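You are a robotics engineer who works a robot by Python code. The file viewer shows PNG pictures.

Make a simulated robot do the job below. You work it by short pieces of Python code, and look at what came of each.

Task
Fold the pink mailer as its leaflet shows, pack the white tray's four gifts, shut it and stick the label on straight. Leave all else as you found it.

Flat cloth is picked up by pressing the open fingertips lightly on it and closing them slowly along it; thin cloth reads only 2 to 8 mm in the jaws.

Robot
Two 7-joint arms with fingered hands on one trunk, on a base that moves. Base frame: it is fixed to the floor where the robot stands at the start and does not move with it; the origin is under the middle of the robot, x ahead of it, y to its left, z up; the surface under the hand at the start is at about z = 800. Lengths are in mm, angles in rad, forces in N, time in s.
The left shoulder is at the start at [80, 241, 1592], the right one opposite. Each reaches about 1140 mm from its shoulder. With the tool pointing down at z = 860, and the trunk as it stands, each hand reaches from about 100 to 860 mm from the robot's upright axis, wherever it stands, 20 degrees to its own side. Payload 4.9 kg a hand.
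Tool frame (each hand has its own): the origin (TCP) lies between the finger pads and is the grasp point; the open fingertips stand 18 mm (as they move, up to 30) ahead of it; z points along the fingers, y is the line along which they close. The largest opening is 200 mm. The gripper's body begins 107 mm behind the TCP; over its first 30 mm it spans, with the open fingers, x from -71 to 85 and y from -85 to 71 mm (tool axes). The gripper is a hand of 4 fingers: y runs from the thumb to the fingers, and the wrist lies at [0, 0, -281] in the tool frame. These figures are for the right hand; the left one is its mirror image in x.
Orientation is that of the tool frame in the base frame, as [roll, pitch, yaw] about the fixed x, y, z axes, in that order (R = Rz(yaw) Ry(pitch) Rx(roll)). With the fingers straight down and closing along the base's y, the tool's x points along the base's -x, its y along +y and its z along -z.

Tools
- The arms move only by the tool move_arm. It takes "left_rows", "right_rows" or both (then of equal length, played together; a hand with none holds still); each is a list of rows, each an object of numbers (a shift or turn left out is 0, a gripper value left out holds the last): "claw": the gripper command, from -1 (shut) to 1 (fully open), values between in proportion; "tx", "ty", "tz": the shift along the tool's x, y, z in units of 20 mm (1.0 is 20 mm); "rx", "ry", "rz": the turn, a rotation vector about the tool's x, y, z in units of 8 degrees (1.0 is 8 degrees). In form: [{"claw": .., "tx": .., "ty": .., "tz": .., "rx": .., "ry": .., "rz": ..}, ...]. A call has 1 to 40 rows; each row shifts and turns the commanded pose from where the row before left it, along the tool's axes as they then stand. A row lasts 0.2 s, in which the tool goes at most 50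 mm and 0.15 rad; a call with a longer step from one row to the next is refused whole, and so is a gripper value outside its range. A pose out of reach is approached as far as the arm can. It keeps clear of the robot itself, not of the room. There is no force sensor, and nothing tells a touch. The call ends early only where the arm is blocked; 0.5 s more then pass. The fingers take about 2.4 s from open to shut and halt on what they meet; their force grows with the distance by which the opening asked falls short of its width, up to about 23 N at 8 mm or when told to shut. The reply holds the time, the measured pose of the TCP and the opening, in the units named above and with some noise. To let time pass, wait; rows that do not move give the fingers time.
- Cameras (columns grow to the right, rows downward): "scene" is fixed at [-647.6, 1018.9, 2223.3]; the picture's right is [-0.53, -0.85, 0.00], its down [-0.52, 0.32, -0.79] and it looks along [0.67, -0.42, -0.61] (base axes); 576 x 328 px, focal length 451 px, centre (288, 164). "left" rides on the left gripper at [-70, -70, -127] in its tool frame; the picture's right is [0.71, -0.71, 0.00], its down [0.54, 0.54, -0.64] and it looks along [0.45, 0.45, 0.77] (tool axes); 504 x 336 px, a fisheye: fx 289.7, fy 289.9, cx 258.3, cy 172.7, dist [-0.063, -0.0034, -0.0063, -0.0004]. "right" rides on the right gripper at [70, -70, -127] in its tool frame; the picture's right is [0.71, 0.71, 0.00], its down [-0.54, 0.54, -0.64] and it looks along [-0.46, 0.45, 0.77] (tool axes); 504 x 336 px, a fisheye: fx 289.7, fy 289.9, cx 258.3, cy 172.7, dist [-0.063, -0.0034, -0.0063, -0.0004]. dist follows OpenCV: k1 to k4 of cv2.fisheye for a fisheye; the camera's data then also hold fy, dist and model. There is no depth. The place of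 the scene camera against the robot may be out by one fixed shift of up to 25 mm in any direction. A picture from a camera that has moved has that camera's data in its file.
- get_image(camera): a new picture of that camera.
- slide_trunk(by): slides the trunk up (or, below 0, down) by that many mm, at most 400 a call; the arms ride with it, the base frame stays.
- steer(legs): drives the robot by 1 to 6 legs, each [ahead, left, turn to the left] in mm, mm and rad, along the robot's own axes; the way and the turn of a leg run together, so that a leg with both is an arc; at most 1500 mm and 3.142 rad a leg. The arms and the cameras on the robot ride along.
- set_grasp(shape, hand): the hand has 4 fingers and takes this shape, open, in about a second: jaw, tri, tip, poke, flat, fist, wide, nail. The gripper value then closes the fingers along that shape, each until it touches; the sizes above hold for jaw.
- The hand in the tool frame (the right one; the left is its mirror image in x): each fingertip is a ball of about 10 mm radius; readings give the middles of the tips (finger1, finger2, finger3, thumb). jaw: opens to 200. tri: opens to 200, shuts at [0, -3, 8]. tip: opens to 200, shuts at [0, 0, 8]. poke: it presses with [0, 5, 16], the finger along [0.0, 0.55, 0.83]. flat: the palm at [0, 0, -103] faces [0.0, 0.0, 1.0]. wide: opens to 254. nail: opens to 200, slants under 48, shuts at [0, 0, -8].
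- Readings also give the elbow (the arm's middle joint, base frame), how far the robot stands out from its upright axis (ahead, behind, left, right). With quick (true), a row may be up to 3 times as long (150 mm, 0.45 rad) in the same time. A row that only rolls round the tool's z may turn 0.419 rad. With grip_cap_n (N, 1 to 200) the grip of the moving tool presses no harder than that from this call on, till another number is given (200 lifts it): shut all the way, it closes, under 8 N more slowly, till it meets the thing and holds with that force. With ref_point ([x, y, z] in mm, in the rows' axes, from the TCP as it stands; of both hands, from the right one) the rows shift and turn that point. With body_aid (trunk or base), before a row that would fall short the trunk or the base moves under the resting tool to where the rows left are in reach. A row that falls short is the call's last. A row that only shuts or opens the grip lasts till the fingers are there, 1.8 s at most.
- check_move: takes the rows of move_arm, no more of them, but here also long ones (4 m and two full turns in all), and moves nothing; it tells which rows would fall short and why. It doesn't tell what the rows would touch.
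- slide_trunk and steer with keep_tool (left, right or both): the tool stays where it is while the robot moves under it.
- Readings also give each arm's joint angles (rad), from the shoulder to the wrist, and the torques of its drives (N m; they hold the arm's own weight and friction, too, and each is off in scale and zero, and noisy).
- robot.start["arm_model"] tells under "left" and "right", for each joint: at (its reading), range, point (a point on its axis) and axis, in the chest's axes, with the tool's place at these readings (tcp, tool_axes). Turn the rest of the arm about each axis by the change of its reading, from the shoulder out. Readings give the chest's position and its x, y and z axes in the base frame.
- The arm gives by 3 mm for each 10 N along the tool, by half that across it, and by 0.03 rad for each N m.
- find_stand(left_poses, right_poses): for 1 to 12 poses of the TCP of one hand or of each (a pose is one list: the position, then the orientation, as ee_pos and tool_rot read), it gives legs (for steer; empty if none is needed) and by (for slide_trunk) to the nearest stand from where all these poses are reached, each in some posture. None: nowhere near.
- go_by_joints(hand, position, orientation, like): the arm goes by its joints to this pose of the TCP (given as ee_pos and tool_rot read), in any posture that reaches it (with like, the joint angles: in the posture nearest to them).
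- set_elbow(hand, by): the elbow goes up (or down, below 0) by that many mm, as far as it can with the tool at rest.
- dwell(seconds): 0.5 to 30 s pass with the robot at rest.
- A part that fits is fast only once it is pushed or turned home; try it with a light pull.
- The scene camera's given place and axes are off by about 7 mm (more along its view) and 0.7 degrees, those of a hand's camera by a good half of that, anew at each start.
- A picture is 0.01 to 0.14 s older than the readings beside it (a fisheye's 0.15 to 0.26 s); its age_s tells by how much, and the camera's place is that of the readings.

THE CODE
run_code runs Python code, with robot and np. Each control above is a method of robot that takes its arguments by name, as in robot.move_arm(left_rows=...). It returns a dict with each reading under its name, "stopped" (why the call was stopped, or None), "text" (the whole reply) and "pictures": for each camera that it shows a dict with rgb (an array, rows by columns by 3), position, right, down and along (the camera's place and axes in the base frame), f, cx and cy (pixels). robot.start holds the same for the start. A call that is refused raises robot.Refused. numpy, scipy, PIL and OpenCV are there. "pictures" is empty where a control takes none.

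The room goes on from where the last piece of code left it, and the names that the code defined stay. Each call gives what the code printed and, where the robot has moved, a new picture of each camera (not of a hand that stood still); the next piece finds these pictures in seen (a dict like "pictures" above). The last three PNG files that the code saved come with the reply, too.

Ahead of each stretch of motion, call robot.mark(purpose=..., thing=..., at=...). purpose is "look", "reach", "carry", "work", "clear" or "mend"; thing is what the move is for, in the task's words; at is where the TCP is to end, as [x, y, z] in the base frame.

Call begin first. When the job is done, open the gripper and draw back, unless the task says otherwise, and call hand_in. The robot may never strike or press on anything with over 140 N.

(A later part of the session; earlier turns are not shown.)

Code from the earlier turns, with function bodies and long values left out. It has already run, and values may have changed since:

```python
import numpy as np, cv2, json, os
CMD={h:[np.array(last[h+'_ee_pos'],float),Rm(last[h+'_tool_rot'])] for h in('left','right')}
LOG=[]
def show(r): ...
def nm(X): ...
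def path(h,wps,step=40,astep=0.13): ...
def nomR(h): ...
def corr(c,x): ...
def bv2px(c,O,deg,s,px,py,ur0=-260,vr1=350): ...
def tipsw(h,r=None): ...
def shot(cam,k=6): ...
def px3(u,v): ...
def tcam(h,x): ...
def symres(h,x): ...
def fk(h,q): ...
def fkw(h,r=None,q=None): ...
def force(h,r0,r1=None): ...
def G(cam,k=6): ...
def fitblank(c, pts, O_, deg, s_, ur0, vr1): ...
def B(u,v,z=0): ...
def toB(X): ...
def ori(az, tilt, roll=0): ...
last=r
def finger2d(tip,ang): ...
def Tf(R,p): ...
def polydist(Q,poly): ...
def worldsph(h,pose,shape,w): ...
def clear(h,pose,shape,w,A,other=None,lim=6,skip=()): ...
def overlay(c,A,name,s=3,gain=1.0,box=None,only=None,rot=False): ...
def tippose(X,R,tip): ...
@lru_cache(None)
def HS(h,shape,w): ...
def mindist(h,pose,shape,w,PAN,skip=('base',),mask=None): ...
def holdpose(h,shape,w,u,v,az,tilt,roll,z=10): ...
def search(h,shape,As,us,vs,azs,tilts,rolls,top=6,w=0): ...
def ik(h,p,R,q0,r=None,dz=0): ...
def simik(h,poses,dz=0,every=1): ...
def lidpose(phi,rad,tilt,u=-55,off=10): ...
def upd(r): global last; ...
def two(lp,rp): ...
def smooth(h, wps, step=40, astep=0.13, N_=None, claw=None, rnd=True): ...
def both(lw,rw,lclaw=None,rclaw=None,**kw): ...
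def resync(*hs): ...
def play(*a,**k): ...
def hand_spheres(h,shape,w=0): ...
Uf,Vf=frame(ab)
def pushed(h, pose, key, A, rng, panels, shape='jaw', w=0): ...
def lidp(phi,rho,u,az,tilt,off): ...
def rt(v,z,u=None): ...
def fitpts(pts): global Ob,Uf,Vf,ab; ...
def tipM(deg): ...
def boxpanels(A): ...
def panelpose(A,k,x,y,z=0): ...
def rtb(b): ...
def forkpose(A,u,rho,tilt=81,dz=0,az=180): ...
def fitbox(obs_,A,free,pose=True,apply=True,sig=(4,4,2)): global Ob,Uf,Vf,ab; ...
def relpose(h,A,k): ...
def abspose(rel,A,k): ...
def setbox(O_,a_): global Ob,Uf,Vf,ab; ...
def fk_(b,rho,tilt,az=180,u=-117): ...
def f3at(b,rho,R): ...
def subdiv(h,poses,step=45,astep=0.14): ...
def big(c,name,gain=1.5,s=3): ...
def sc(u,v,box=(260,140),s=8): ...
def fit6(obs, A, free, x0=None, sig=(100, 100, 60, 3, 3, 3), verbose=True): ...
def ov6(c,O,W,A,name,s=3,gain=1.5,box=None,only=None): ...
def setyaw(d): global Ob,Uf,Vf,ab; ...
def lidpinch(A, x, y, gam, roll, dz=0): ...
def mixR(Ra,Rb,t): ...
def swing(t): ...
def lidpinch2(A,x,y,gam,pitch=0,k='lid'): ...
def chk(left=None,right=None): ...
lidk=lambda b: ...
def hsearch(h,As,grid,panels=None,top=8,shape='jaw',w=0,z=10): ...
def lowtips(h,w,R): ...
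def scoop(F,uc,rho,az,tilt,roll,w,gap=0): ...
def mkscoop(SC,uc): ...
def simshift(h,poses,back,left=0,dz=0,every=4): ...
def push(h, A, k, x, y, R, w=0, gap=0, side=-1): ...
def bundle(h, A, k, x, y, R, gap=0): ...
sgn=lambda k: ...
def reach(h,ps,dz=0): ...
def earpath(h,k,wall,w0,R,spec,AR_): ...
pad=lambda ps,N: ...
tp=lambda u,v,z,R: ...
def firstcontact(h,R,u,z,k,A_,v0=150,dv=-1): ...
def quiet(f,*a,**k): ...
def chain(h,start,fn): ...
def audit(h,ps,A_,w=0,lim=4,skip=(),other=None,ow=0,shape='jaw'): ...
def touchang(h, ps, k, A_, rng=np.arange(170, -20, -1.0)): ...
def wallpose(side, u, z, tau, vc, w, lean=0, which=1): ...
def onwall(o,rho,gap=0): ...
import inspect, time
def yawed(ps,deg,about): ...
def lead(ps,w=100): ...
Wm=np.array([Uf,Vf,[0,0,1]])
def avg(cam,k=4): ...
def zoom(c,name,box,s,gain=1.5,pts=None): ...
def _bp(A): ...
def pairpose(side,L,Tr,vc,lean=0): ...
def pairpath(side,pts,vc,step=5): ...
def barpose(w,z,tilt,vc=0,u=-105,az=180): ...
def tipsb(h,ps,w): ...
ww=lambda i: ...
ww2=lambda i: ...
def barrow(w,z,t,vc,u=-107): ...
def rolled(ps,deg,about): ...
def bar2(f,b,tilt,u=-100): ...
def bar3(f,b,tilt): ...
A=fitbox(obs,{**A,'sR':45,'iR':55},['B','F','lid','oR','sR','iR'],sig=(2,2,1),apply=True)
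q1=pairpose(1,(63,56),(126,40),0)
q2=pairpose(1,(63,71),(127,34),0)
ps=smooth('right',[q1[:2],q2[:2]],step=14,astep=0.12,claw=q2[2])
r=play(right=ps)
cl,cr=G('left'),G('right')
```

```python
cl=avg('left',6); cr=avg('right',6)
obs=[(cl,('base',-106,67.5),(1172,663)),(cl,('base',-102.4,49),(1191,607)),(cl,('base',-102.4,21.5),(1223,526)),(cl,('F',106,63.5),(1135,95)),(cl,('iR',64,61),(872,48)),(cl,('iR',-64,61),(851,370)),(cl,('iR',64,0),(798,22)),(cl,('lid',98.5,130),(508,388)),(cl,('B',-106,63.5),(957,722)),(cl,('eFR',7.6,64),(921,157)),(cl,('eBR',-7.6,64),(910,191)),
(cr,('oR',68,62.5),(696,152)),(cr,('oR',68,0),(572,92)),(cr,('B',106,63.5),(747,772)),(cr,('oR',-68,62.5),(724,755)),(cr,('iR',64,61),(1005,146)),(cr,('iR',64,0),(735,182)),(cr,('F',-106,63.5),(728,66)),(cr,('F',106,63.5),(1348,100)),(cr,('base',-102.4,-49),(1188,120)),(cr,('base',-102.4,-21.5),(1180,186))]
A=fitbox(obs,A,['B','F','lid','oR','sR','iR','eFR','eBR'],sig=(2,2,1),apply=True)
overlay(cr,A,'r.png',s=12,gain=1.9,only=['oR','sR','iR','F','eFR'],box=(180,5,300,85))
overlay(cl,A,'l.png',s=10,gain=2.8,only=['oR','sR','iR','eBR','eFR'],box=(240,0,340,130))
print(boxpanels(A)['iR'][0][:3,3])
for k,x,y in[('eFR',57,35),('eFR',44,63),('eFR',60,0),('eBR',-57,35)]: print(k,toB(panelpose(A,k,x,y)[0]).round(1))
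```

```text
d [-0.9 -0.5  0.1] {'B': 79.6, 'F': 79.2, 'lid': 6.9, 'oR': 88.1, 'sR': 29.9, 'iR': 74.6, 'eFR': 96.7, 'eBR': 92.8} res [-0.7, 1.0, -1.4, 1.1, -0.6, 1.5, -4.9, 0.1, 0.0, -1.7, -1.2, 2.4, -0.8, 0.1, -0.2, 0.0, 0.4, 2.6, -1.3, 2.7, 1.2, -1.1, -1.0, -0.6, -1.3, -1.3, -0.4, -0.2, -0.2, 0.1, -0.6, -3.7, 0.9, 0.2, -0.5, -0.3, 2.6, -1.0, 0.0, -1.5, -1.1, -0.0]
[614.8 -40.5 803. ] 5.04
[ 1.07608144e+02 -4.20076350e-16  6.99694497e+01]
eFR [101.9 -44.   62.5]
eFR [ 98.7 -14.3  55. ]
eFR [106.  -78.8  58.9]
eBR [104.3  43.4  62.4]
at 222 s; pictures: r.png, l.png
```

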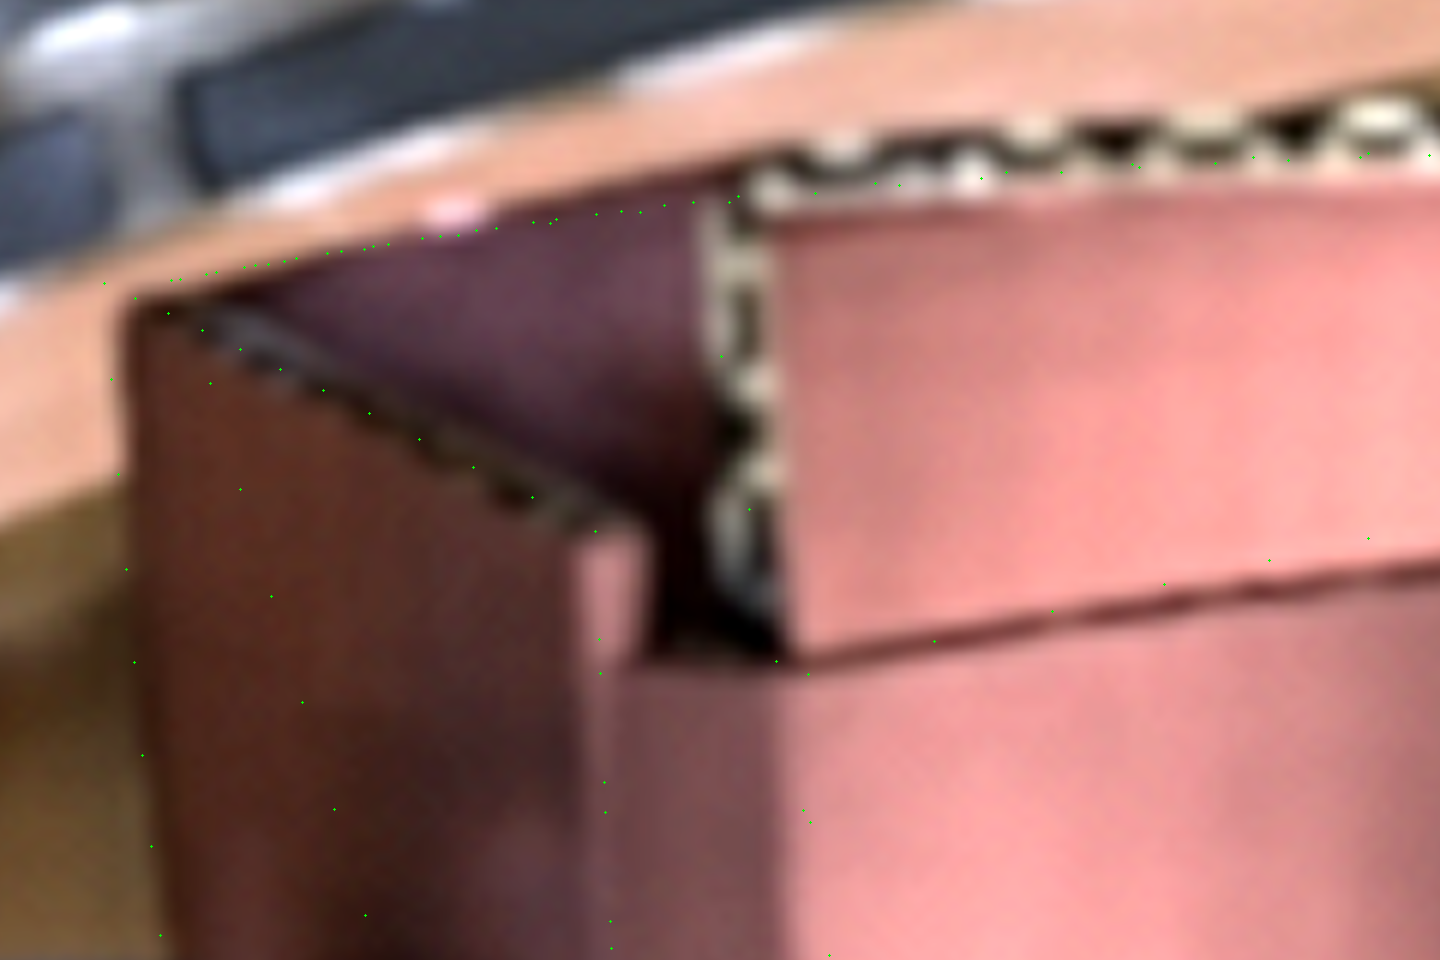

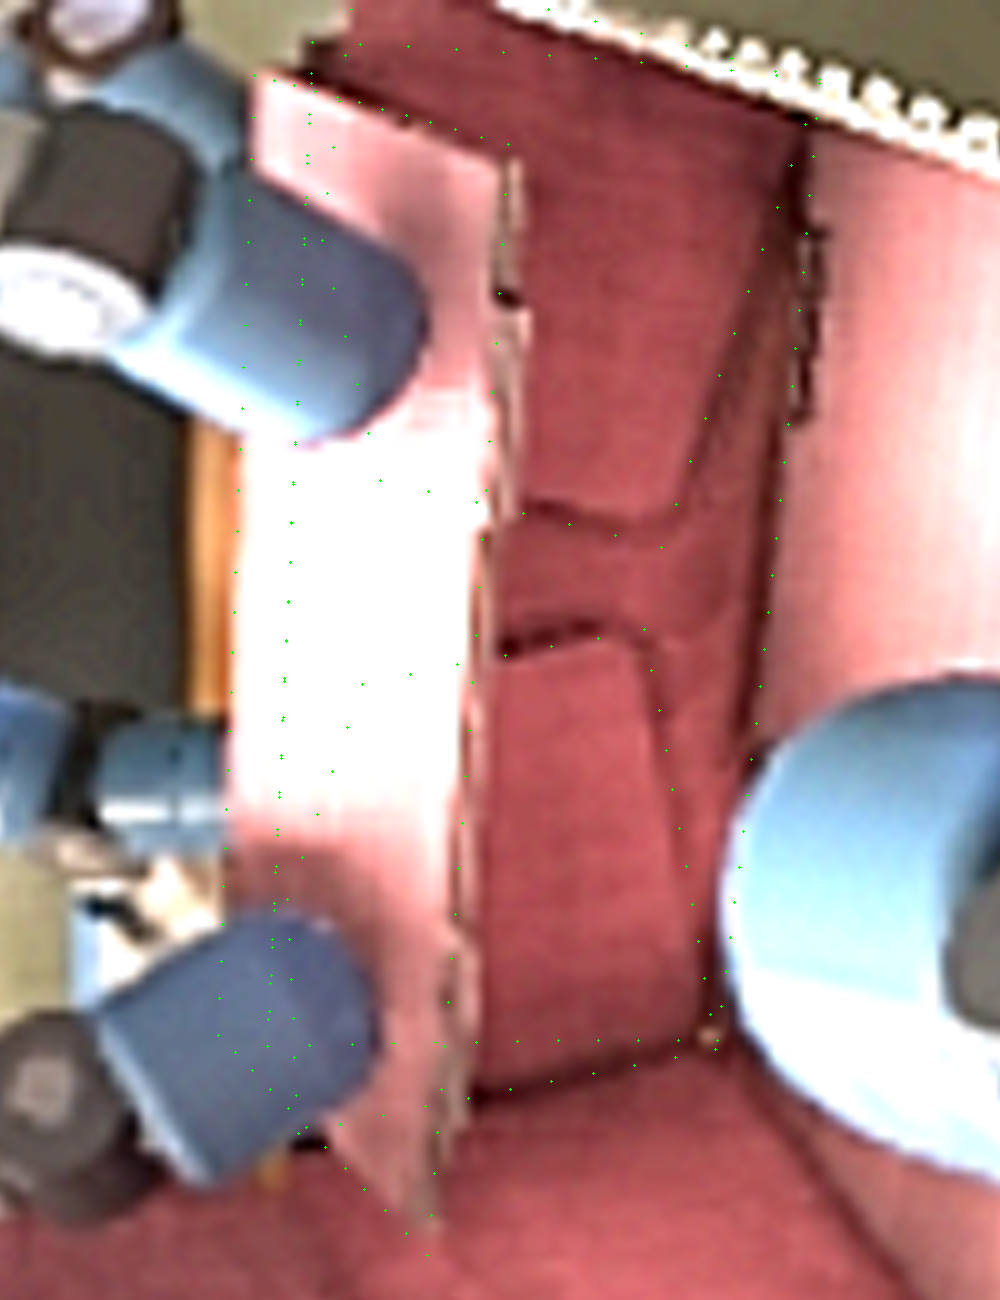

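```python
_hs0=hand_spheres
def hand_spheres(h,shape,w=0):
    if w<=200 or shape not in('jaw','wide'): return _hs0(h,'jaw' if shape=='wide' else shape,w)
    s=1 if h=='right' else -1; r_=10+w/2; zt=float(np.interp(w,[200,220,254],[8,4,-9])); aj=float(np.interp(w,[200,254],[0,-28]))
    dirs=[np.array(d,float) for d in([s,0,0],[0,1,0],[-s,0,0],[0,-1,0])]; P=[];names=[]
    for i,d in enumerate(dirs):
        J=finger2d((r_,zt),aj); nmf=['f1','f2','f3','th'][i]
        for a,b,k,ra,rb,lab in[(J[0],J[1],7,13,13,'p'),(J[1],J[2],4,13,12,'m'),(J[2],J[3],4,12,10,'d')]:
            for t in np.linspace(0,1,k+1)[1:]:
                q=a+(b-a)*t; P.append(np.r_[d*q[0]+[0,0,q[1]],ra+(rb-ra)*t]); names.append(nmf+('tip' if lab=='d' and t==1 else lab))
    P0,n0=_hs0(h,'jaw',200); k0=n0.index('palm')
    return np.r_[np.array(P),P0[k0:]],names+n0[k0:]
HS.cache_clear()
A['eBL']=10; A['eFL']=58
print(tipsb('left',CMD['left'],95), toB(CMD['left'][0]))
wa=(CMD['left'][0]+[0,0,14]-6*Uf,CMD['left'][1])
wb=barpose(130,84,86,-3,-145)
wc=barpose(200,84,92,0,-168)
ps=smooth('left',[wa,wb,wc],step=18,astep=0.1); print(len(ps))
for sp in (17,8):
    print(sp); audit('left',ps,A,lambda i:min(200,95+max(0,i-1)*sp),lim=6)
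print(tipsb('left',wc,200),tipsb('left',wc,254))
for w in(215,235,254): print(clear('left',wc,'jaw',w,A,lim=12),clear('left',wc,'jaw',w,{**A,'eBL':45},lim=12))
wd=barpose(254,47,94,0,-150); we=barpose(254,45,95,0,-94)
ps2=chain('left',wc,lambda:smooth('left',[wd,we],step=25)); audit('left',ps2,A,254,lim=8)
print(tipsb('left',we,254),reach('left',wc),reach('left',we))
for w,F_ in((230,80),(206,89)):
    q=barpose(w,45,95,0,-92); print(w,tipsb('left',q,w).tolist(),clear('left',q,'jaw',w,{**A,'F':F_,'B':F_},lim=10))
print(chk(left=ps+ps2))
```

```text
[[-86.  -43.3 149.7]
 [-86.2  37.9 147.7]
 [-99.7  35.9  67.5]
 [-99.4 -45.4  69.5]] [-100.72219871   -3.70022671  109.90879119]
6
17
   left 0 [-107.   -4.  124.] [('eFL', 'thm', 5), ('eFL', 'thd', 6)]
8
   left 0 [-107.   -4.  124.] [('eFL', 'thm', 5), ('eFL', 'thd', 6)]
[[-173.4  -77.8  239.5]
 [-173.4   77.8  239.5]
 [-168.    77.8   84. ]
 [-168.   -77.8   84. ]] [[-191.1  -96.9  258. ]
 [-191.1   96.9  258. ]
 [-184.3   96.9   64.3]
 [-184.3  -96.9   64.3]]
[] []
[] []
[] []
   left 1 [-139.    0.  144.] [('eBL', 'f3m', 8)]
   left 2 [-117.    0.  143.] [('eBL', 'f3m', 1), ('eBL', 'f3d', 4)]
   left 3 [-93.  -0. 142.] [('eBL', 'f3m', -6), ('eBL', 'f3p', -3), ('eBL', 'f3d', 0)]
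[[-110.9  -96.9  238. ]
 [-110.9   96.9  238. ]
 [ -94.    96.9   45. ]
 [ -94.   -96.9   45. ]] 776 766
230 [[-107.4, -88.4, 221.1], [-107.4, 88.4, 221.1], [-92.0, 88.4, 45.0], [-92.0, -88.4, 45.0]] [('eBL', 'f3m', -12), ('eBL', 'f3p', -7), ('eBL', 'f3d', -4), ('F', 'thd', -3), ('eFL', 'thd', -3), ('B', 'f3d', -3), ('F', 'thtip', 0), ('eFL', 'thm', 0), ('B', 'f3tip', 0), ('F', 'thm', 1), ('B', 'f3m', 1), ('tuck', 'f2tip', 3), ('lid', 'f3d', 6), ('eBL', 'f3tip', 7), ('dL', 'f3d', 7), ('eFL', 'thtip', 8), ('lid', 'f3tip', 8), ('dL', 'f3m', 8), ('tuck', 'f2d', 9)]
206 [[-105.9, -79.9, 204.2], [-105.9, 79.9, 204.2], [-92.0, 79.9, 45.0], [-92.0, -79.9, 45.0]] [('eBL', 'f3p', -8), ('eBL', 'f3m', -8), ('F', 'thd', -2), ('eFL', 'thd', -2), ('B', 'f3d', -2), ('eBL', 'f3d', -2), ('F', 'thtip', -1), ('B', 'f3tip', -1), ('eFL', 'thm', 2), ('F', 'thm', 3), ('B', 'f3m', 3), ('eBL', 'f3tip', 6), ('eFL', 'thtip', 7), ('dL', 'f2p', 9), ('dL', 'f2m', 9), ('lid', 'f3tip', 10), ('lid', 'f3d', 10)]
every row is in reach
left fingertips at the last pose, as now bent (base frame): [[558.0, 204.0, 984.0], [637.0, 211.0, 985.0], [640.0, 204.0, 903.0], [562.0, 199.0, 909.0]]
at 222 s; pictures: scene
```

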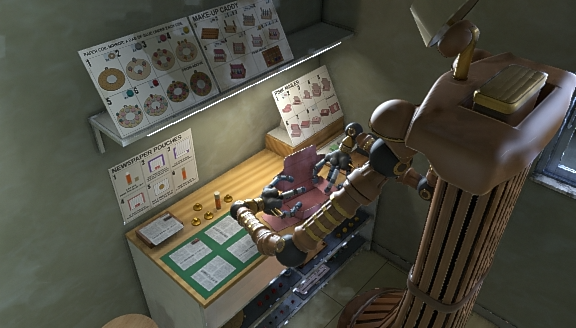

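```python
ps[1]=ps[1][:2]+(1.0,)
robot.mark(purpose='reach',thing='front and back walls of the pink mailer',at=ps[-1][0].round().tolist())
r=play(left=ps)
r=robot.set_grasp(shape='wide',hand='left'); upd(r); show(r)
print(toB(tipsw('left')).round(1), r['left_fingertips']); print(toB(tipsw('right')).round(1), r['right_fingertips'])
cl,cr=G('left'),G('right')
overlay(cr,A,'r.png',s=3,gain=1.5,only=['base','oR','F','B'])
overlay(cl,A,'l.png',s=3,gain=1.6,only=['base','F','B','eBL','eFL'])
```

```text
>> left joints allow a turn about the tool's z of: [2.094, -4.363]
left [589.5 295.9 962.8] err [ 0.9 -2.2 -1.7] [-0.2  0.   0.2] w 200.1 jaw q [ 1.12  0.74 -1.55  1.13  2.38 -1.62 -1.09]
right [615.5  22.7 860. ] err [ 2.1  2.2 -2.4] [-0.2 -0.2 -0. ] w 80.2 jaw q [-1.02  0.01  0.96  1.95  0.51 -1.79 -0.4 ]
t 223.4 stopped None
left [589.9 297.3 962.6] err [ 1.3 -0.8 -1.9] [-0.2  0.   0.1] w 251.8 wide q [ 1.12  0.74 -1.55  1.13  2.38 -1.62 -1.09]
right [615.4  22.8 859.8] err [ 2.   2.3 -2.6] [-0.2 -0.1  0.3] w 80.4 jaw q [-1.02  0.01  0.96  1.95  0.51 -1.79 -0.4 ]
t 224.4 stopped None
[[-190.1  -96.4  256.7]
 [-191.4   98.7  257. ]
 [-183.6   97.7   63.1]
 [-185.9  -95.5   61.8]] [[-138.0, -0.1, -8.7], [-0.3, 138.1, -9.7], [136.2, 0.2, -9.3], [0.5, -137.3, -11.9]]
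[[ 62.9 -30.5  67.9]
 [ 63.8  35.3  69.1]
 [119.9  31.1  38. ]
 [120.5 -26.7  37.8]] [[48.7, 2.2, 7.8], [1.8, 48.4, 6.3], [-40.4, -0.1, 5.3], [0.2, -41.3, 5.2]]
at 224 s; pictures: scene, right, left, r.png, l.png
```

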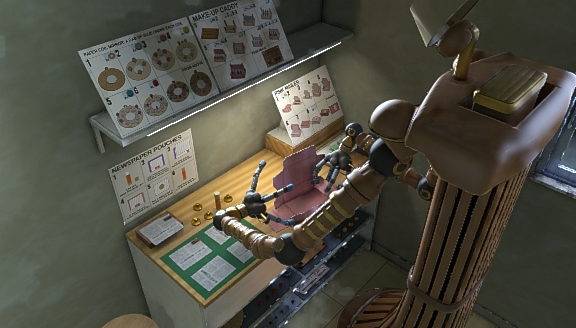

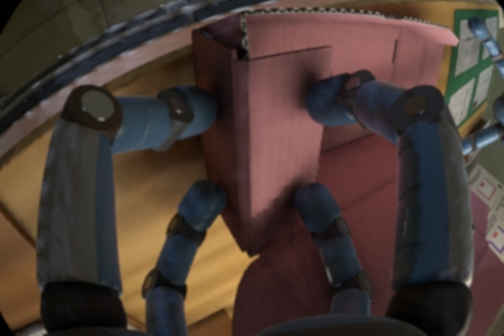

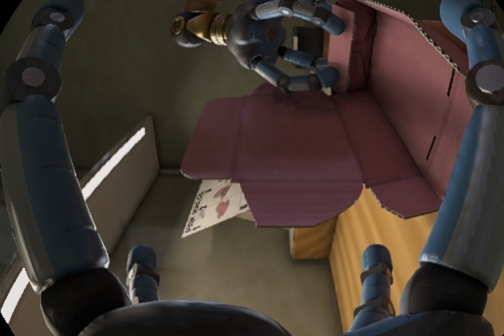

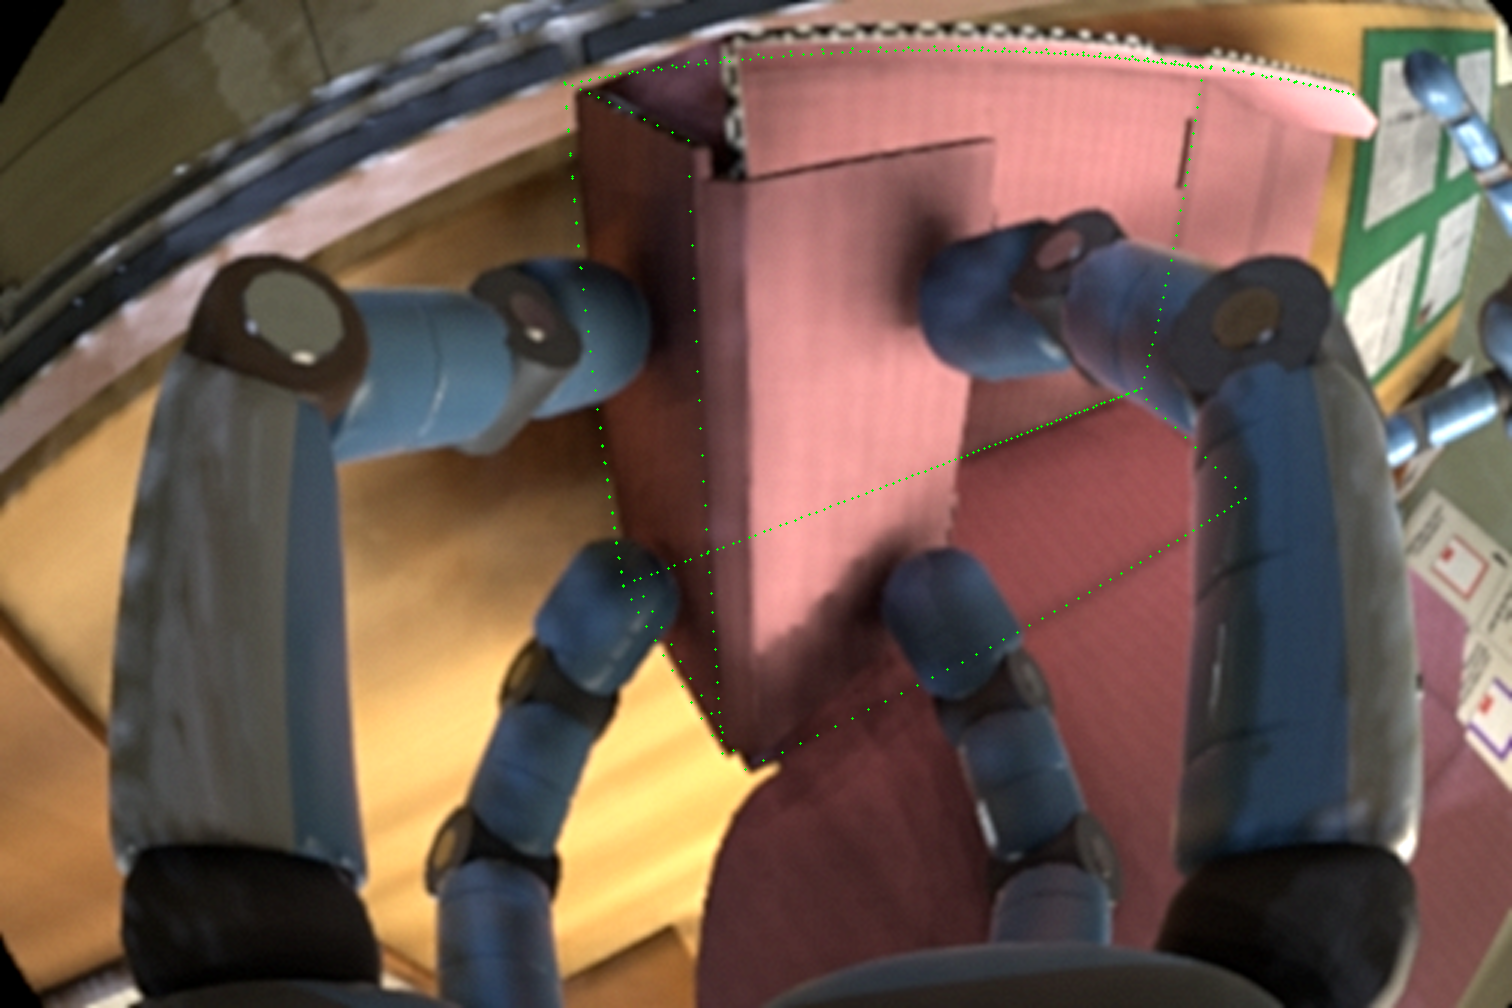

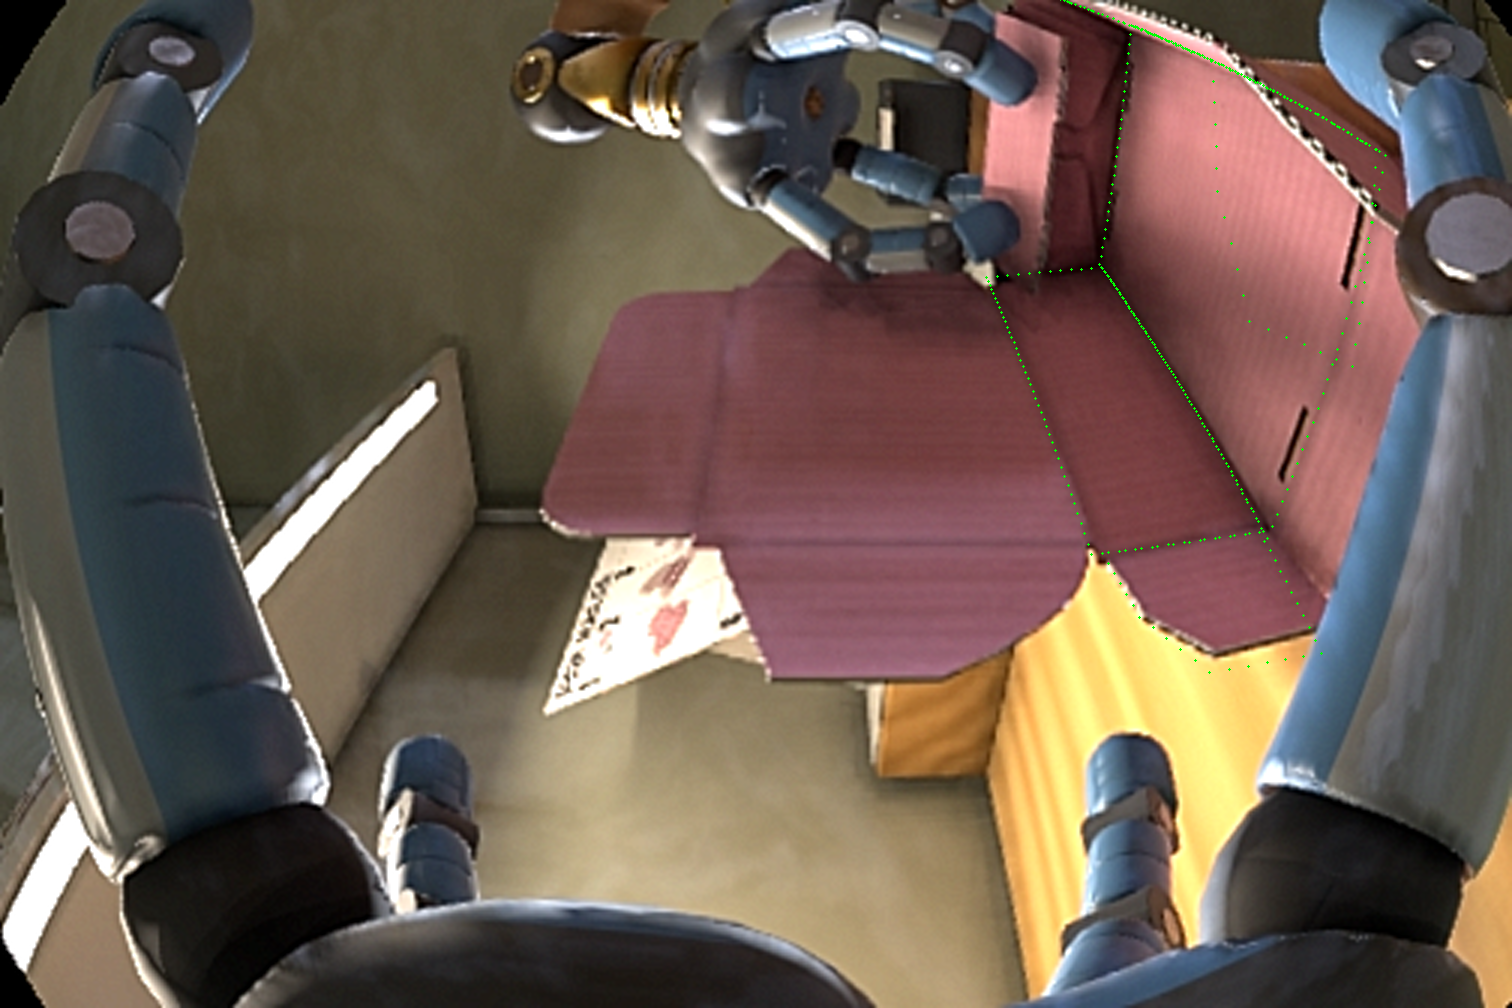

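```python
A['F']=74;A['B']=78;A['eFL']=14;A['eBL']=17
wd=barpose(254,45,94,-3,-150); we=barpose(254,42,95,-3,-97)
psl=smooth('left',[wd,we],step=22); audit('left',psl,A,254,lim=3)
q=pairpose(1,(61,77),(128,32),0); print((q[2]+1)*100)
psr=subdiv('right',[q])
robot.mark(purpose='reach',thing='front and back walls of the pink mailer',at=psl[-1][0].round().tolist())
r=play(left=psl,right=psr)
print(toB(tipsw('left')).round(1), r['left_fingertips']); print(toB(tipsw('right')).round(1), r['right_fingertips'])
cl,cr=G('left'),G('right')
overlay(cr,A,'r.png',s=3,gain=1.5,only=['base','oR','F','B'])
overlay(cl,A,'l.png',s=3,gain=1.6,only=['base','F','B','eBL','eFL'])
```

```text
left 2 [-120.   -4.  140.] [('eBL', 'f3m', 2)]
   left 3 [-96.  -3. 139.] [('eFL', 'thm', -5), ('eBL', 'f3m', -5), ('eFL', 'thp', -2)]
94.1402645870422
  >> left joints allow a turn about the tool's z of: [1.92, -4.363]
  >> right joints allow a turn about the tool's z of: [3.316, -2.967]
left [591.9 214.6 940.9] err [-0.9 -1.3 -1.4] [-0.3 -0.  -0.2] w 252.8 wide q [ 1.09  0.65 -1.58  1.17  2.37 -1.53 -1.12]
right [614.1  22.8 861.8] err [ 1.1  1.3 -2.3] [0.2 0.  0.1] w 94.0 jaw q [-1.01 -0.02  0.97  1.94  0.61 -1.75 -0.41]
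t 226.6 stopped None
[[-113.2 -101.6  234.2]
 [-113.6   93.5  234.5]
 [ -95.4   92.4   41.3]
 [ -98.5 -100.7   39.8]] [[-138.0, -0.1, -8.7], [-0.3, 138.1, -9.7], [136.2, 0.2, -9.3], [0.5, -137.3, -11.9]]
[[ 59.6 -39.1  74.3]
 [ 59.9  41.2  74.4]
 [126.1  41.5  29.3]
 [126.2 -38.7  29.8]] [[57.0, 0.0, 8.6], [0.0, 56.6, 8.3], [-56.8, 0.1, 8.5], [0.1, -56.4, 8.1]]
at 227 s; pictures: scene, right, left, r.png, l.png
```

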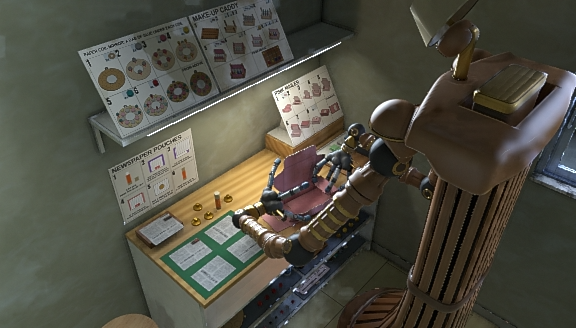

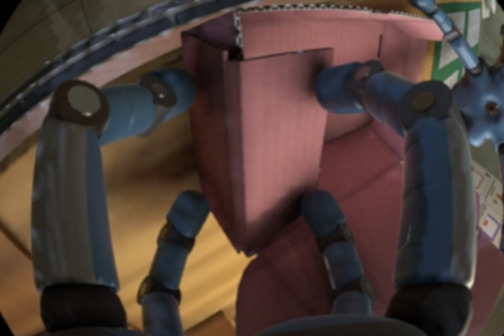

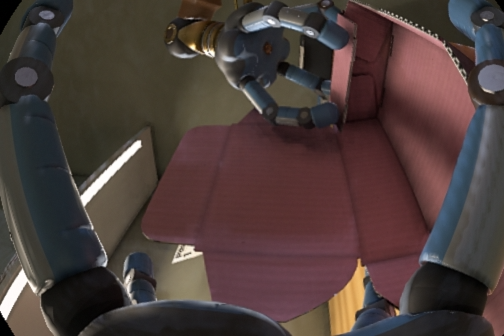

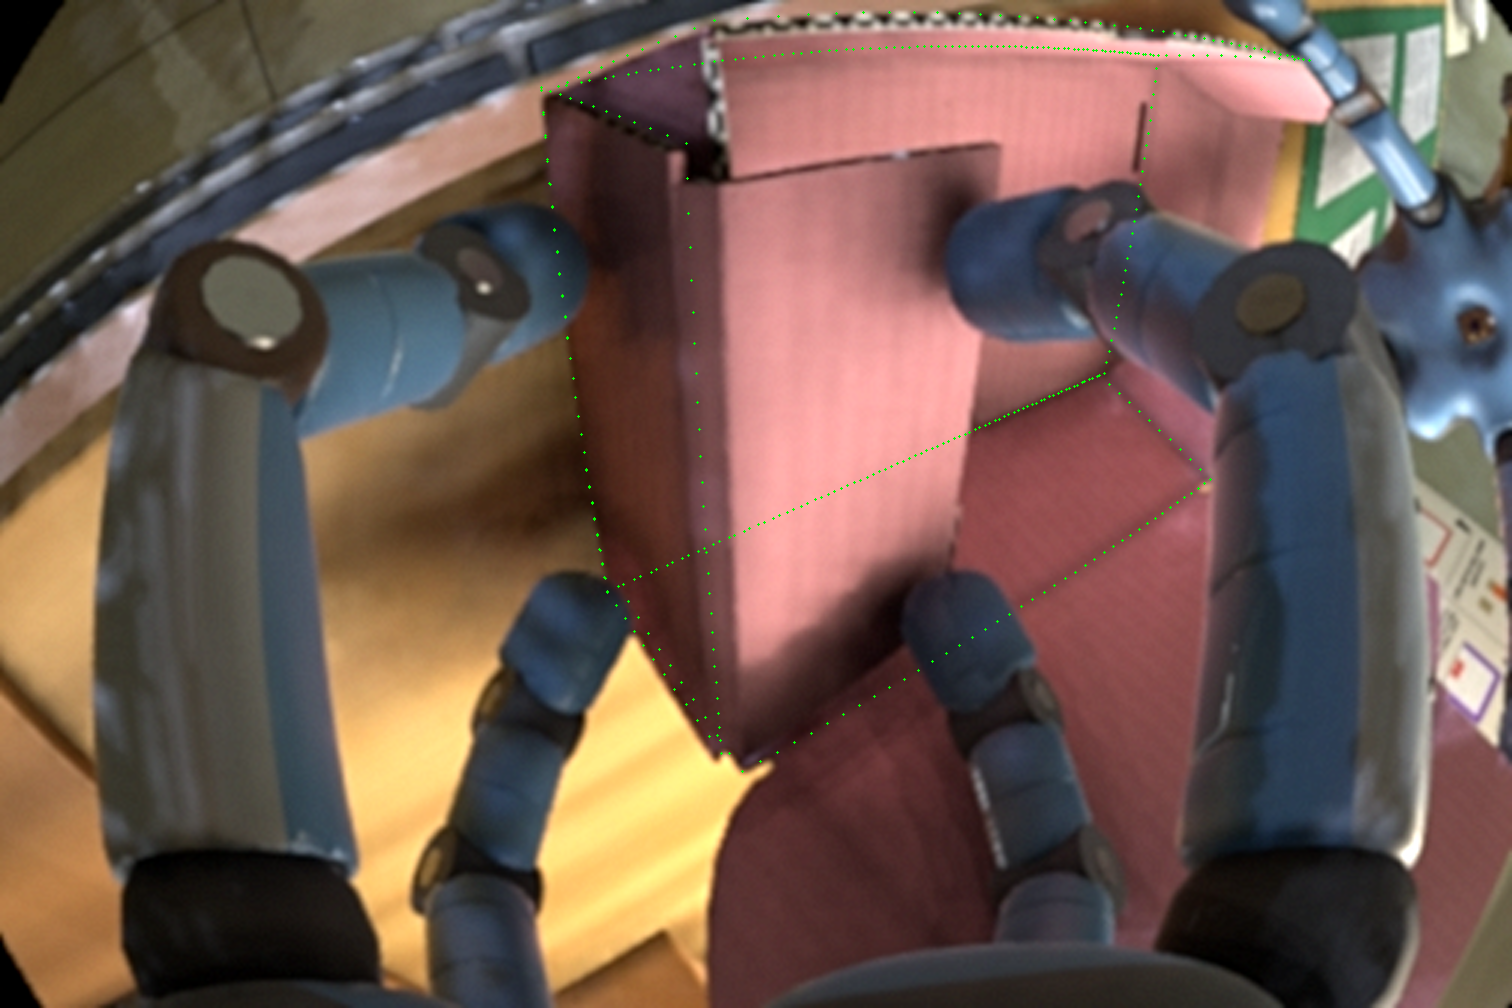

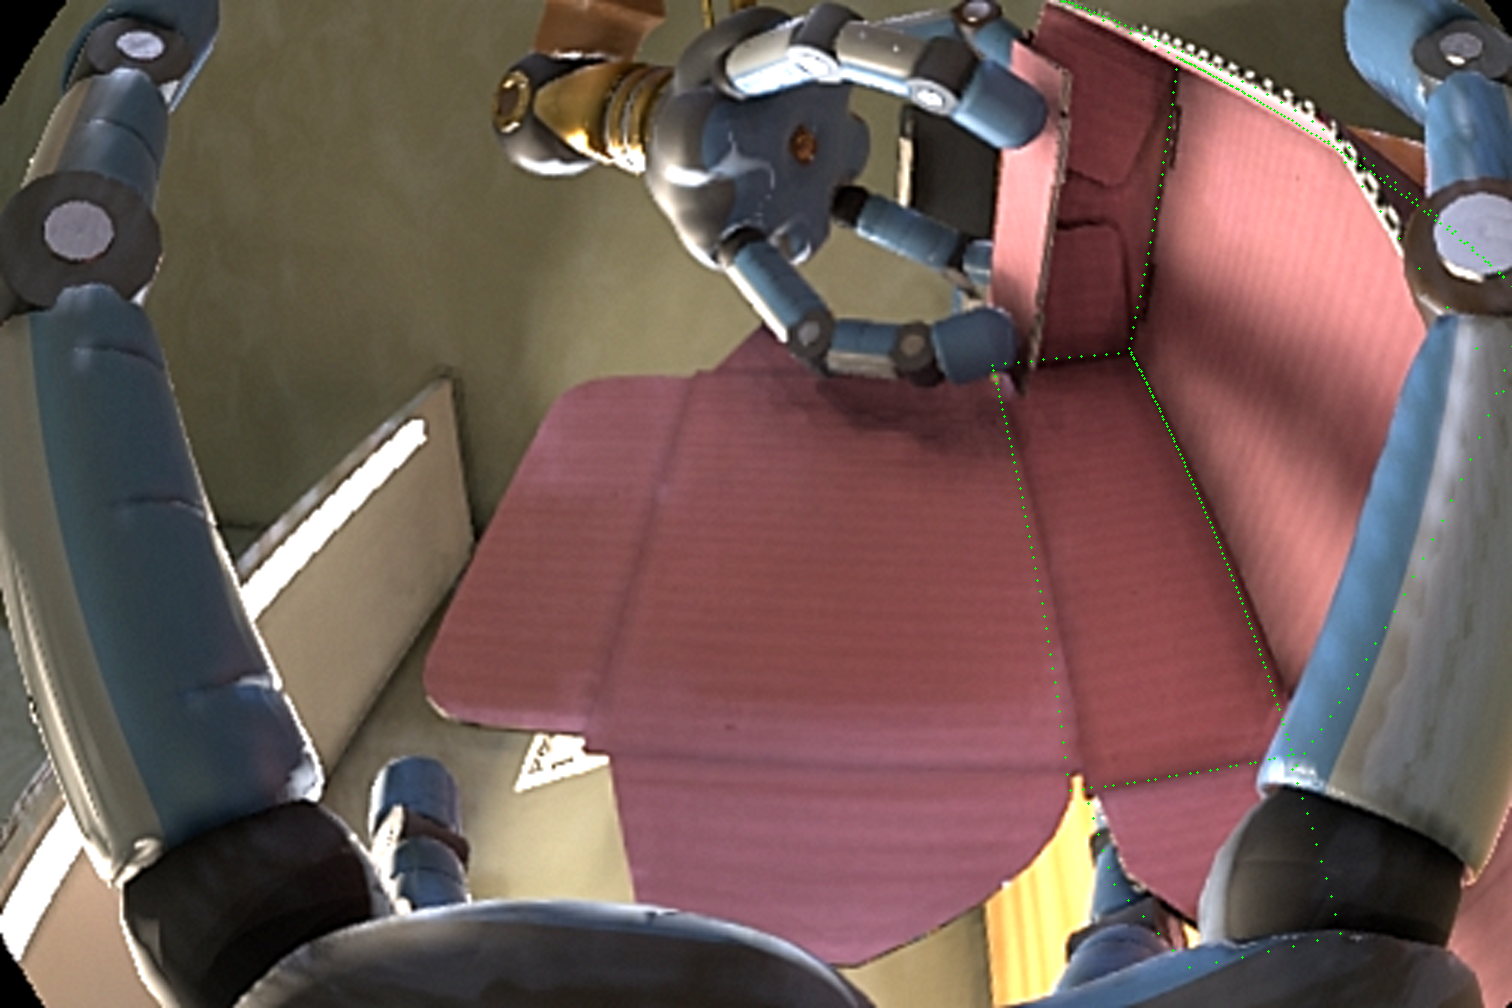

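```python
def wrow(w,z,vc,u=-96,t=95): return barpose(w,z,t,vc,u)+(w/127-1,)
rows=[wrow(w,z,vc) for w,z,vc in[(247,43,-2),(240,44,-1),(233,45,0),(226,45,0.5),(219,45,1),(212,45,1)]]
ps=subdiv('left',rows)
robot.mark(purpose='work',thing='front and back walls of the pink mailer, held upright',at=ps[-1][0].round().tolist())
r=play(left=ps)
time.sleep(1.0)
print(toB(tipsw('left')).round(1), r['left_fingertips']); print(toB(tipsw('right')).round(1), r['right_fingertips'])
cl,cr=G('left'),G('right')
A3={**A,'F':88,'B':88}
overlay(cr,A3,'r.png',s=3,gain=1.5,only=['base','oR','F','B'])
overlay(cl,A3,'l.png',s=3,gain=1.6,only=['base','F','B'])
```

```text
>> left joints allow a turn about the tool's z of: [1.92, -4.363]
left [597.2 226.9 928.3] err [ 1.5 -1.5 -0.9] [-0.3 -0.  -0.2] w 181.2 wide q [ 1.04  0.65 -1.55  1.09  2.38 -1.57 -1.16]
right [614.   22.7 861.7] err [ 1.   1.2 -2.4] [ 0.2 -0.1  0.2] w 94.6 jaw q [-1.01 -0.02  0.97  1.94  0.61 -1.75 -0.41]
t 228.3 stopped None
[[-106.5  -69.1  196.8]
 [-105.1   74.4  198. ]
 [ -95.3   80.9   50.7]
 [ -98.5  -76.5   46. ]] [[-100.8, -0.2, 7.4], [-0.1, 102.0, 8.5], [108.9, 2.3, 4.6], [0.7, -112.1, 1.4]]
[[ 59.8 -39.4  74.1]
 [ 60.4  41.8  74.6]
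 [126.1  41.5  29.3]
 [126.8 -39.4  29.4]] [[57.0, 0.0, 8.6], [-0.8, 57.0, 7.7], [-56.8, 0.1, 8.5], [0.3, -57.2, 8.1]]
at 231 s; pictures: scene, left, r.png, l.png
```

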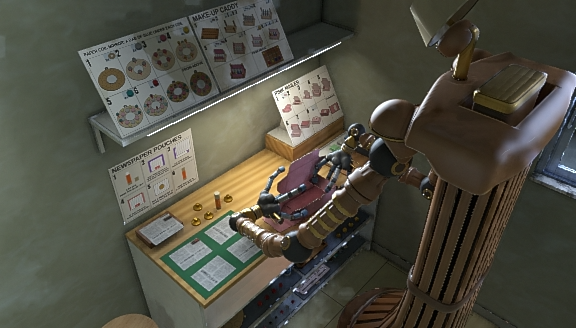

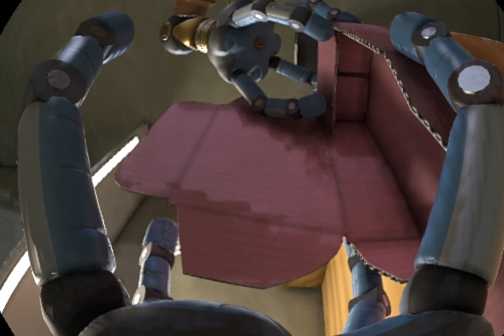

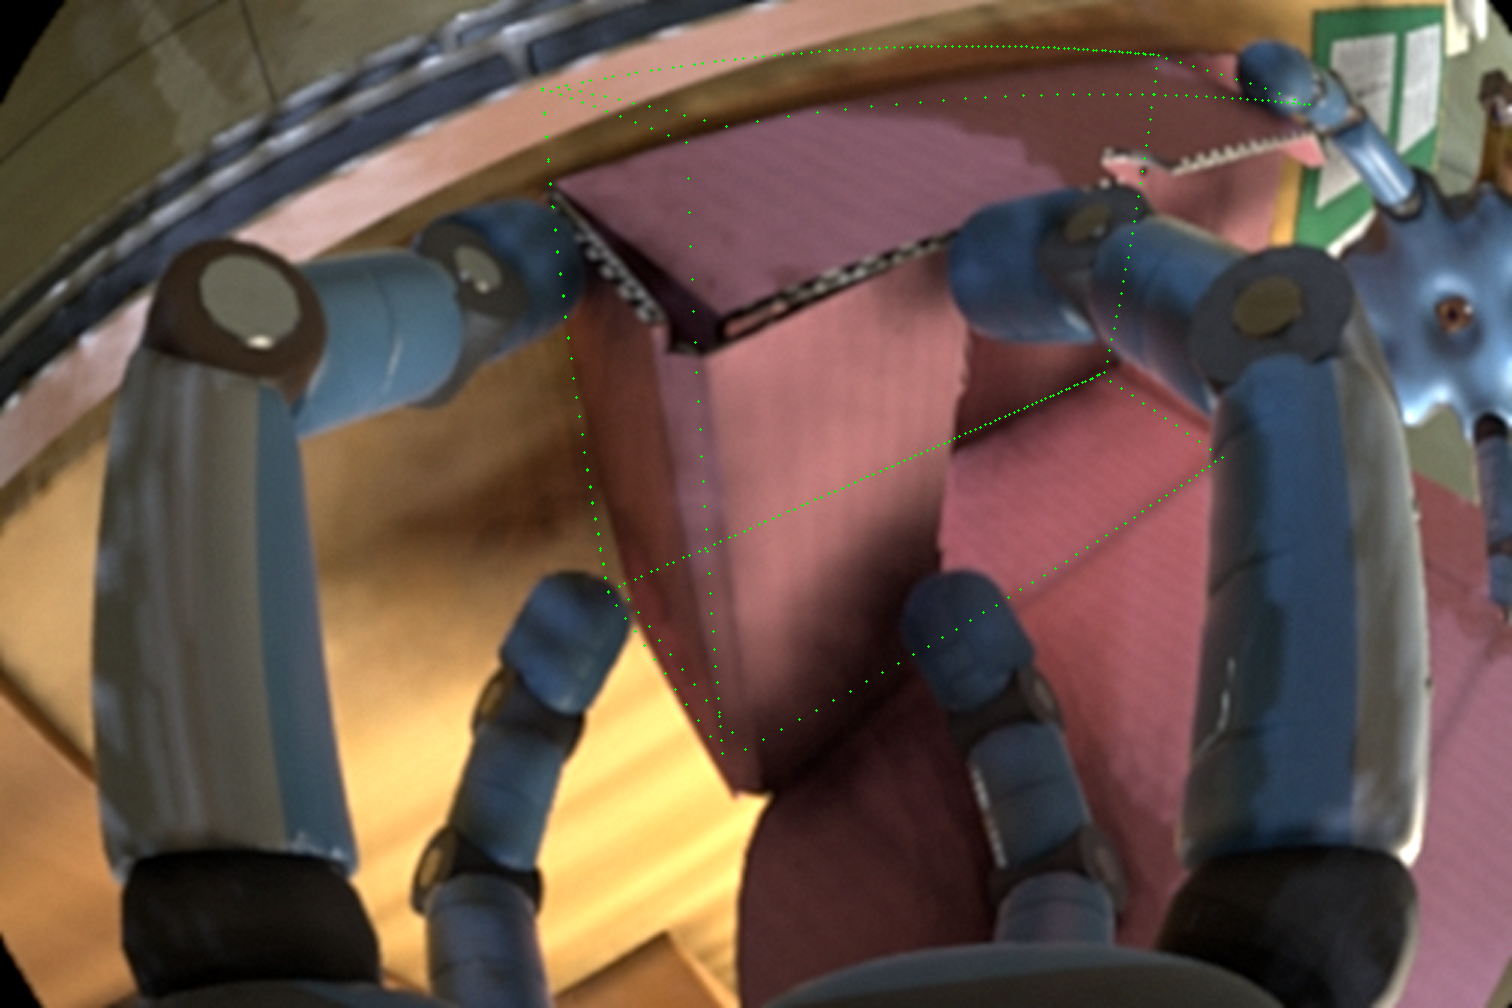

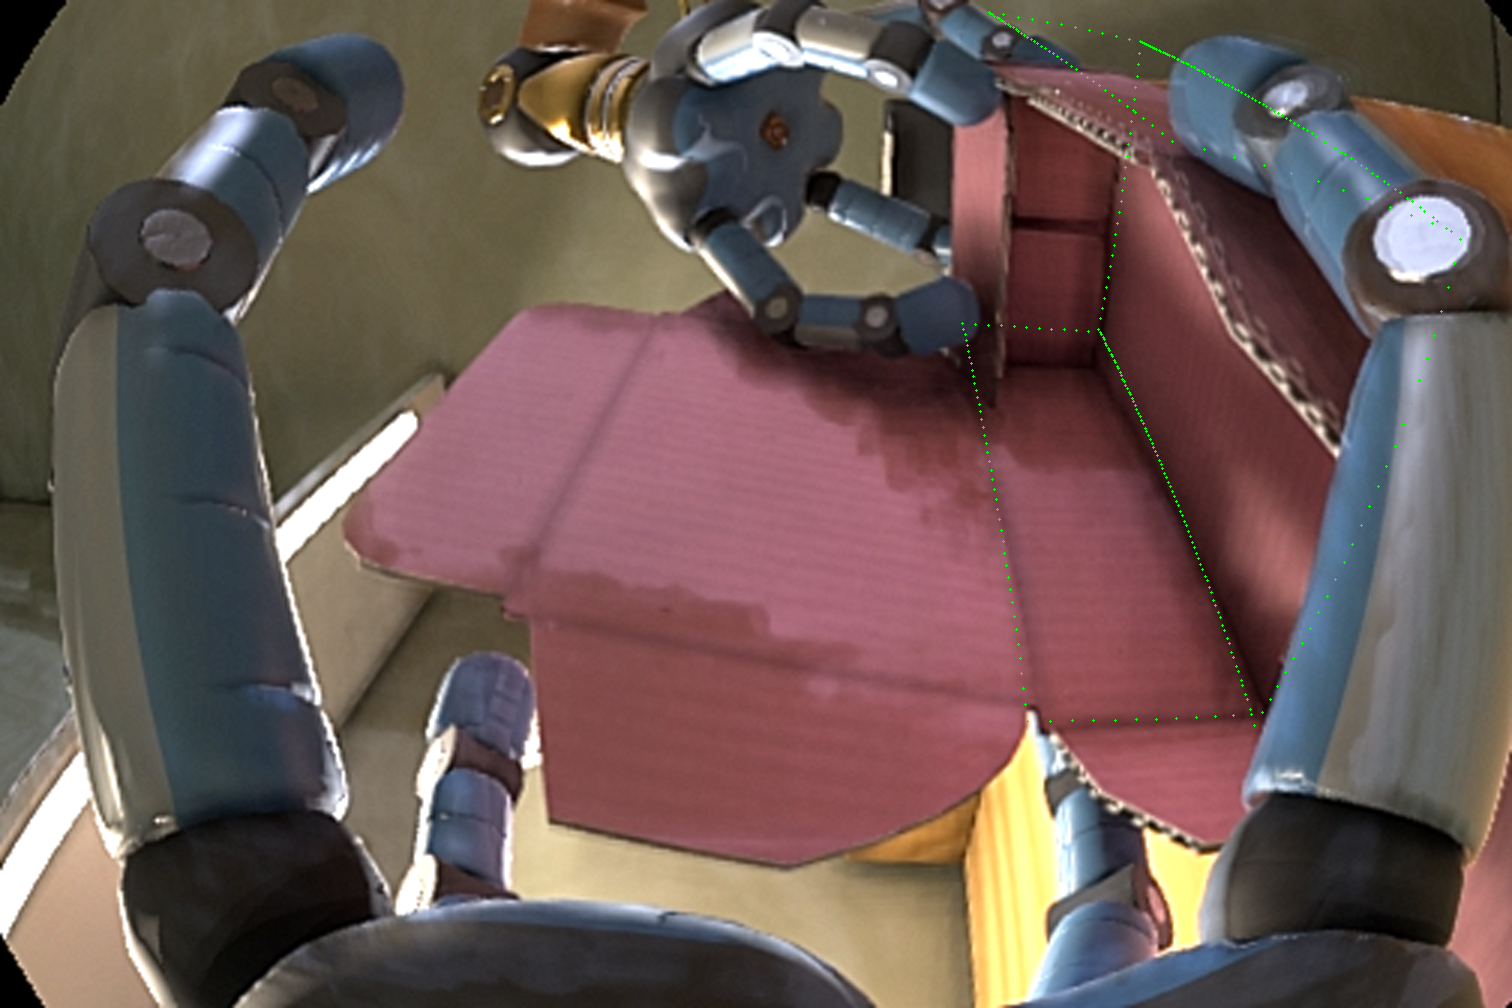

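```python
r=robot.dwell(seconds=0.5); upd(r); show(r)
print(r['left_fingertips'],r['right_fingertips'])
cl=avg('left'); cr=avg('right'); cs=avg('scene')
overlay(cr,None,'r.png',s=3,gain=1.7)
overlay(cl,None,'l.png',s=3,gain=1.7)
zoom(cs,'s.png',(240,130,350,240),10,1.5)
```

```text
left [597.1 226.8 928.2] err [ 1.4 -1.6 -1. ] [-0.2 -0.1 -0.3] w 182.8 wide q [ 1.04  0.65 -1.55  1.09  2.37 -1.57 -1.16]
right [614.2  22.5 861.7] err [ 1.2  1.  -2.4] [0.3 0.1 0.1] w 92.2 jaw q [-1.01 -0.02  0.97  1.94  0.61 -1.75 -0.41]
t 233.9 stopped None
[[-102.2, -0.3, 8.0], [-0.3, 102.7, 8.0], [107.4, 1.5, 5.3], [0.2, -104.3, 4.4]] [[57.4, -0.2, 9.2], [-0.2, 57.1, 9.4], [-56.8, 0.1, 8.5], [0.0, -57.9, 9.2]]
at 247 s; pictures: scene, r.png, l.png, s.png
```

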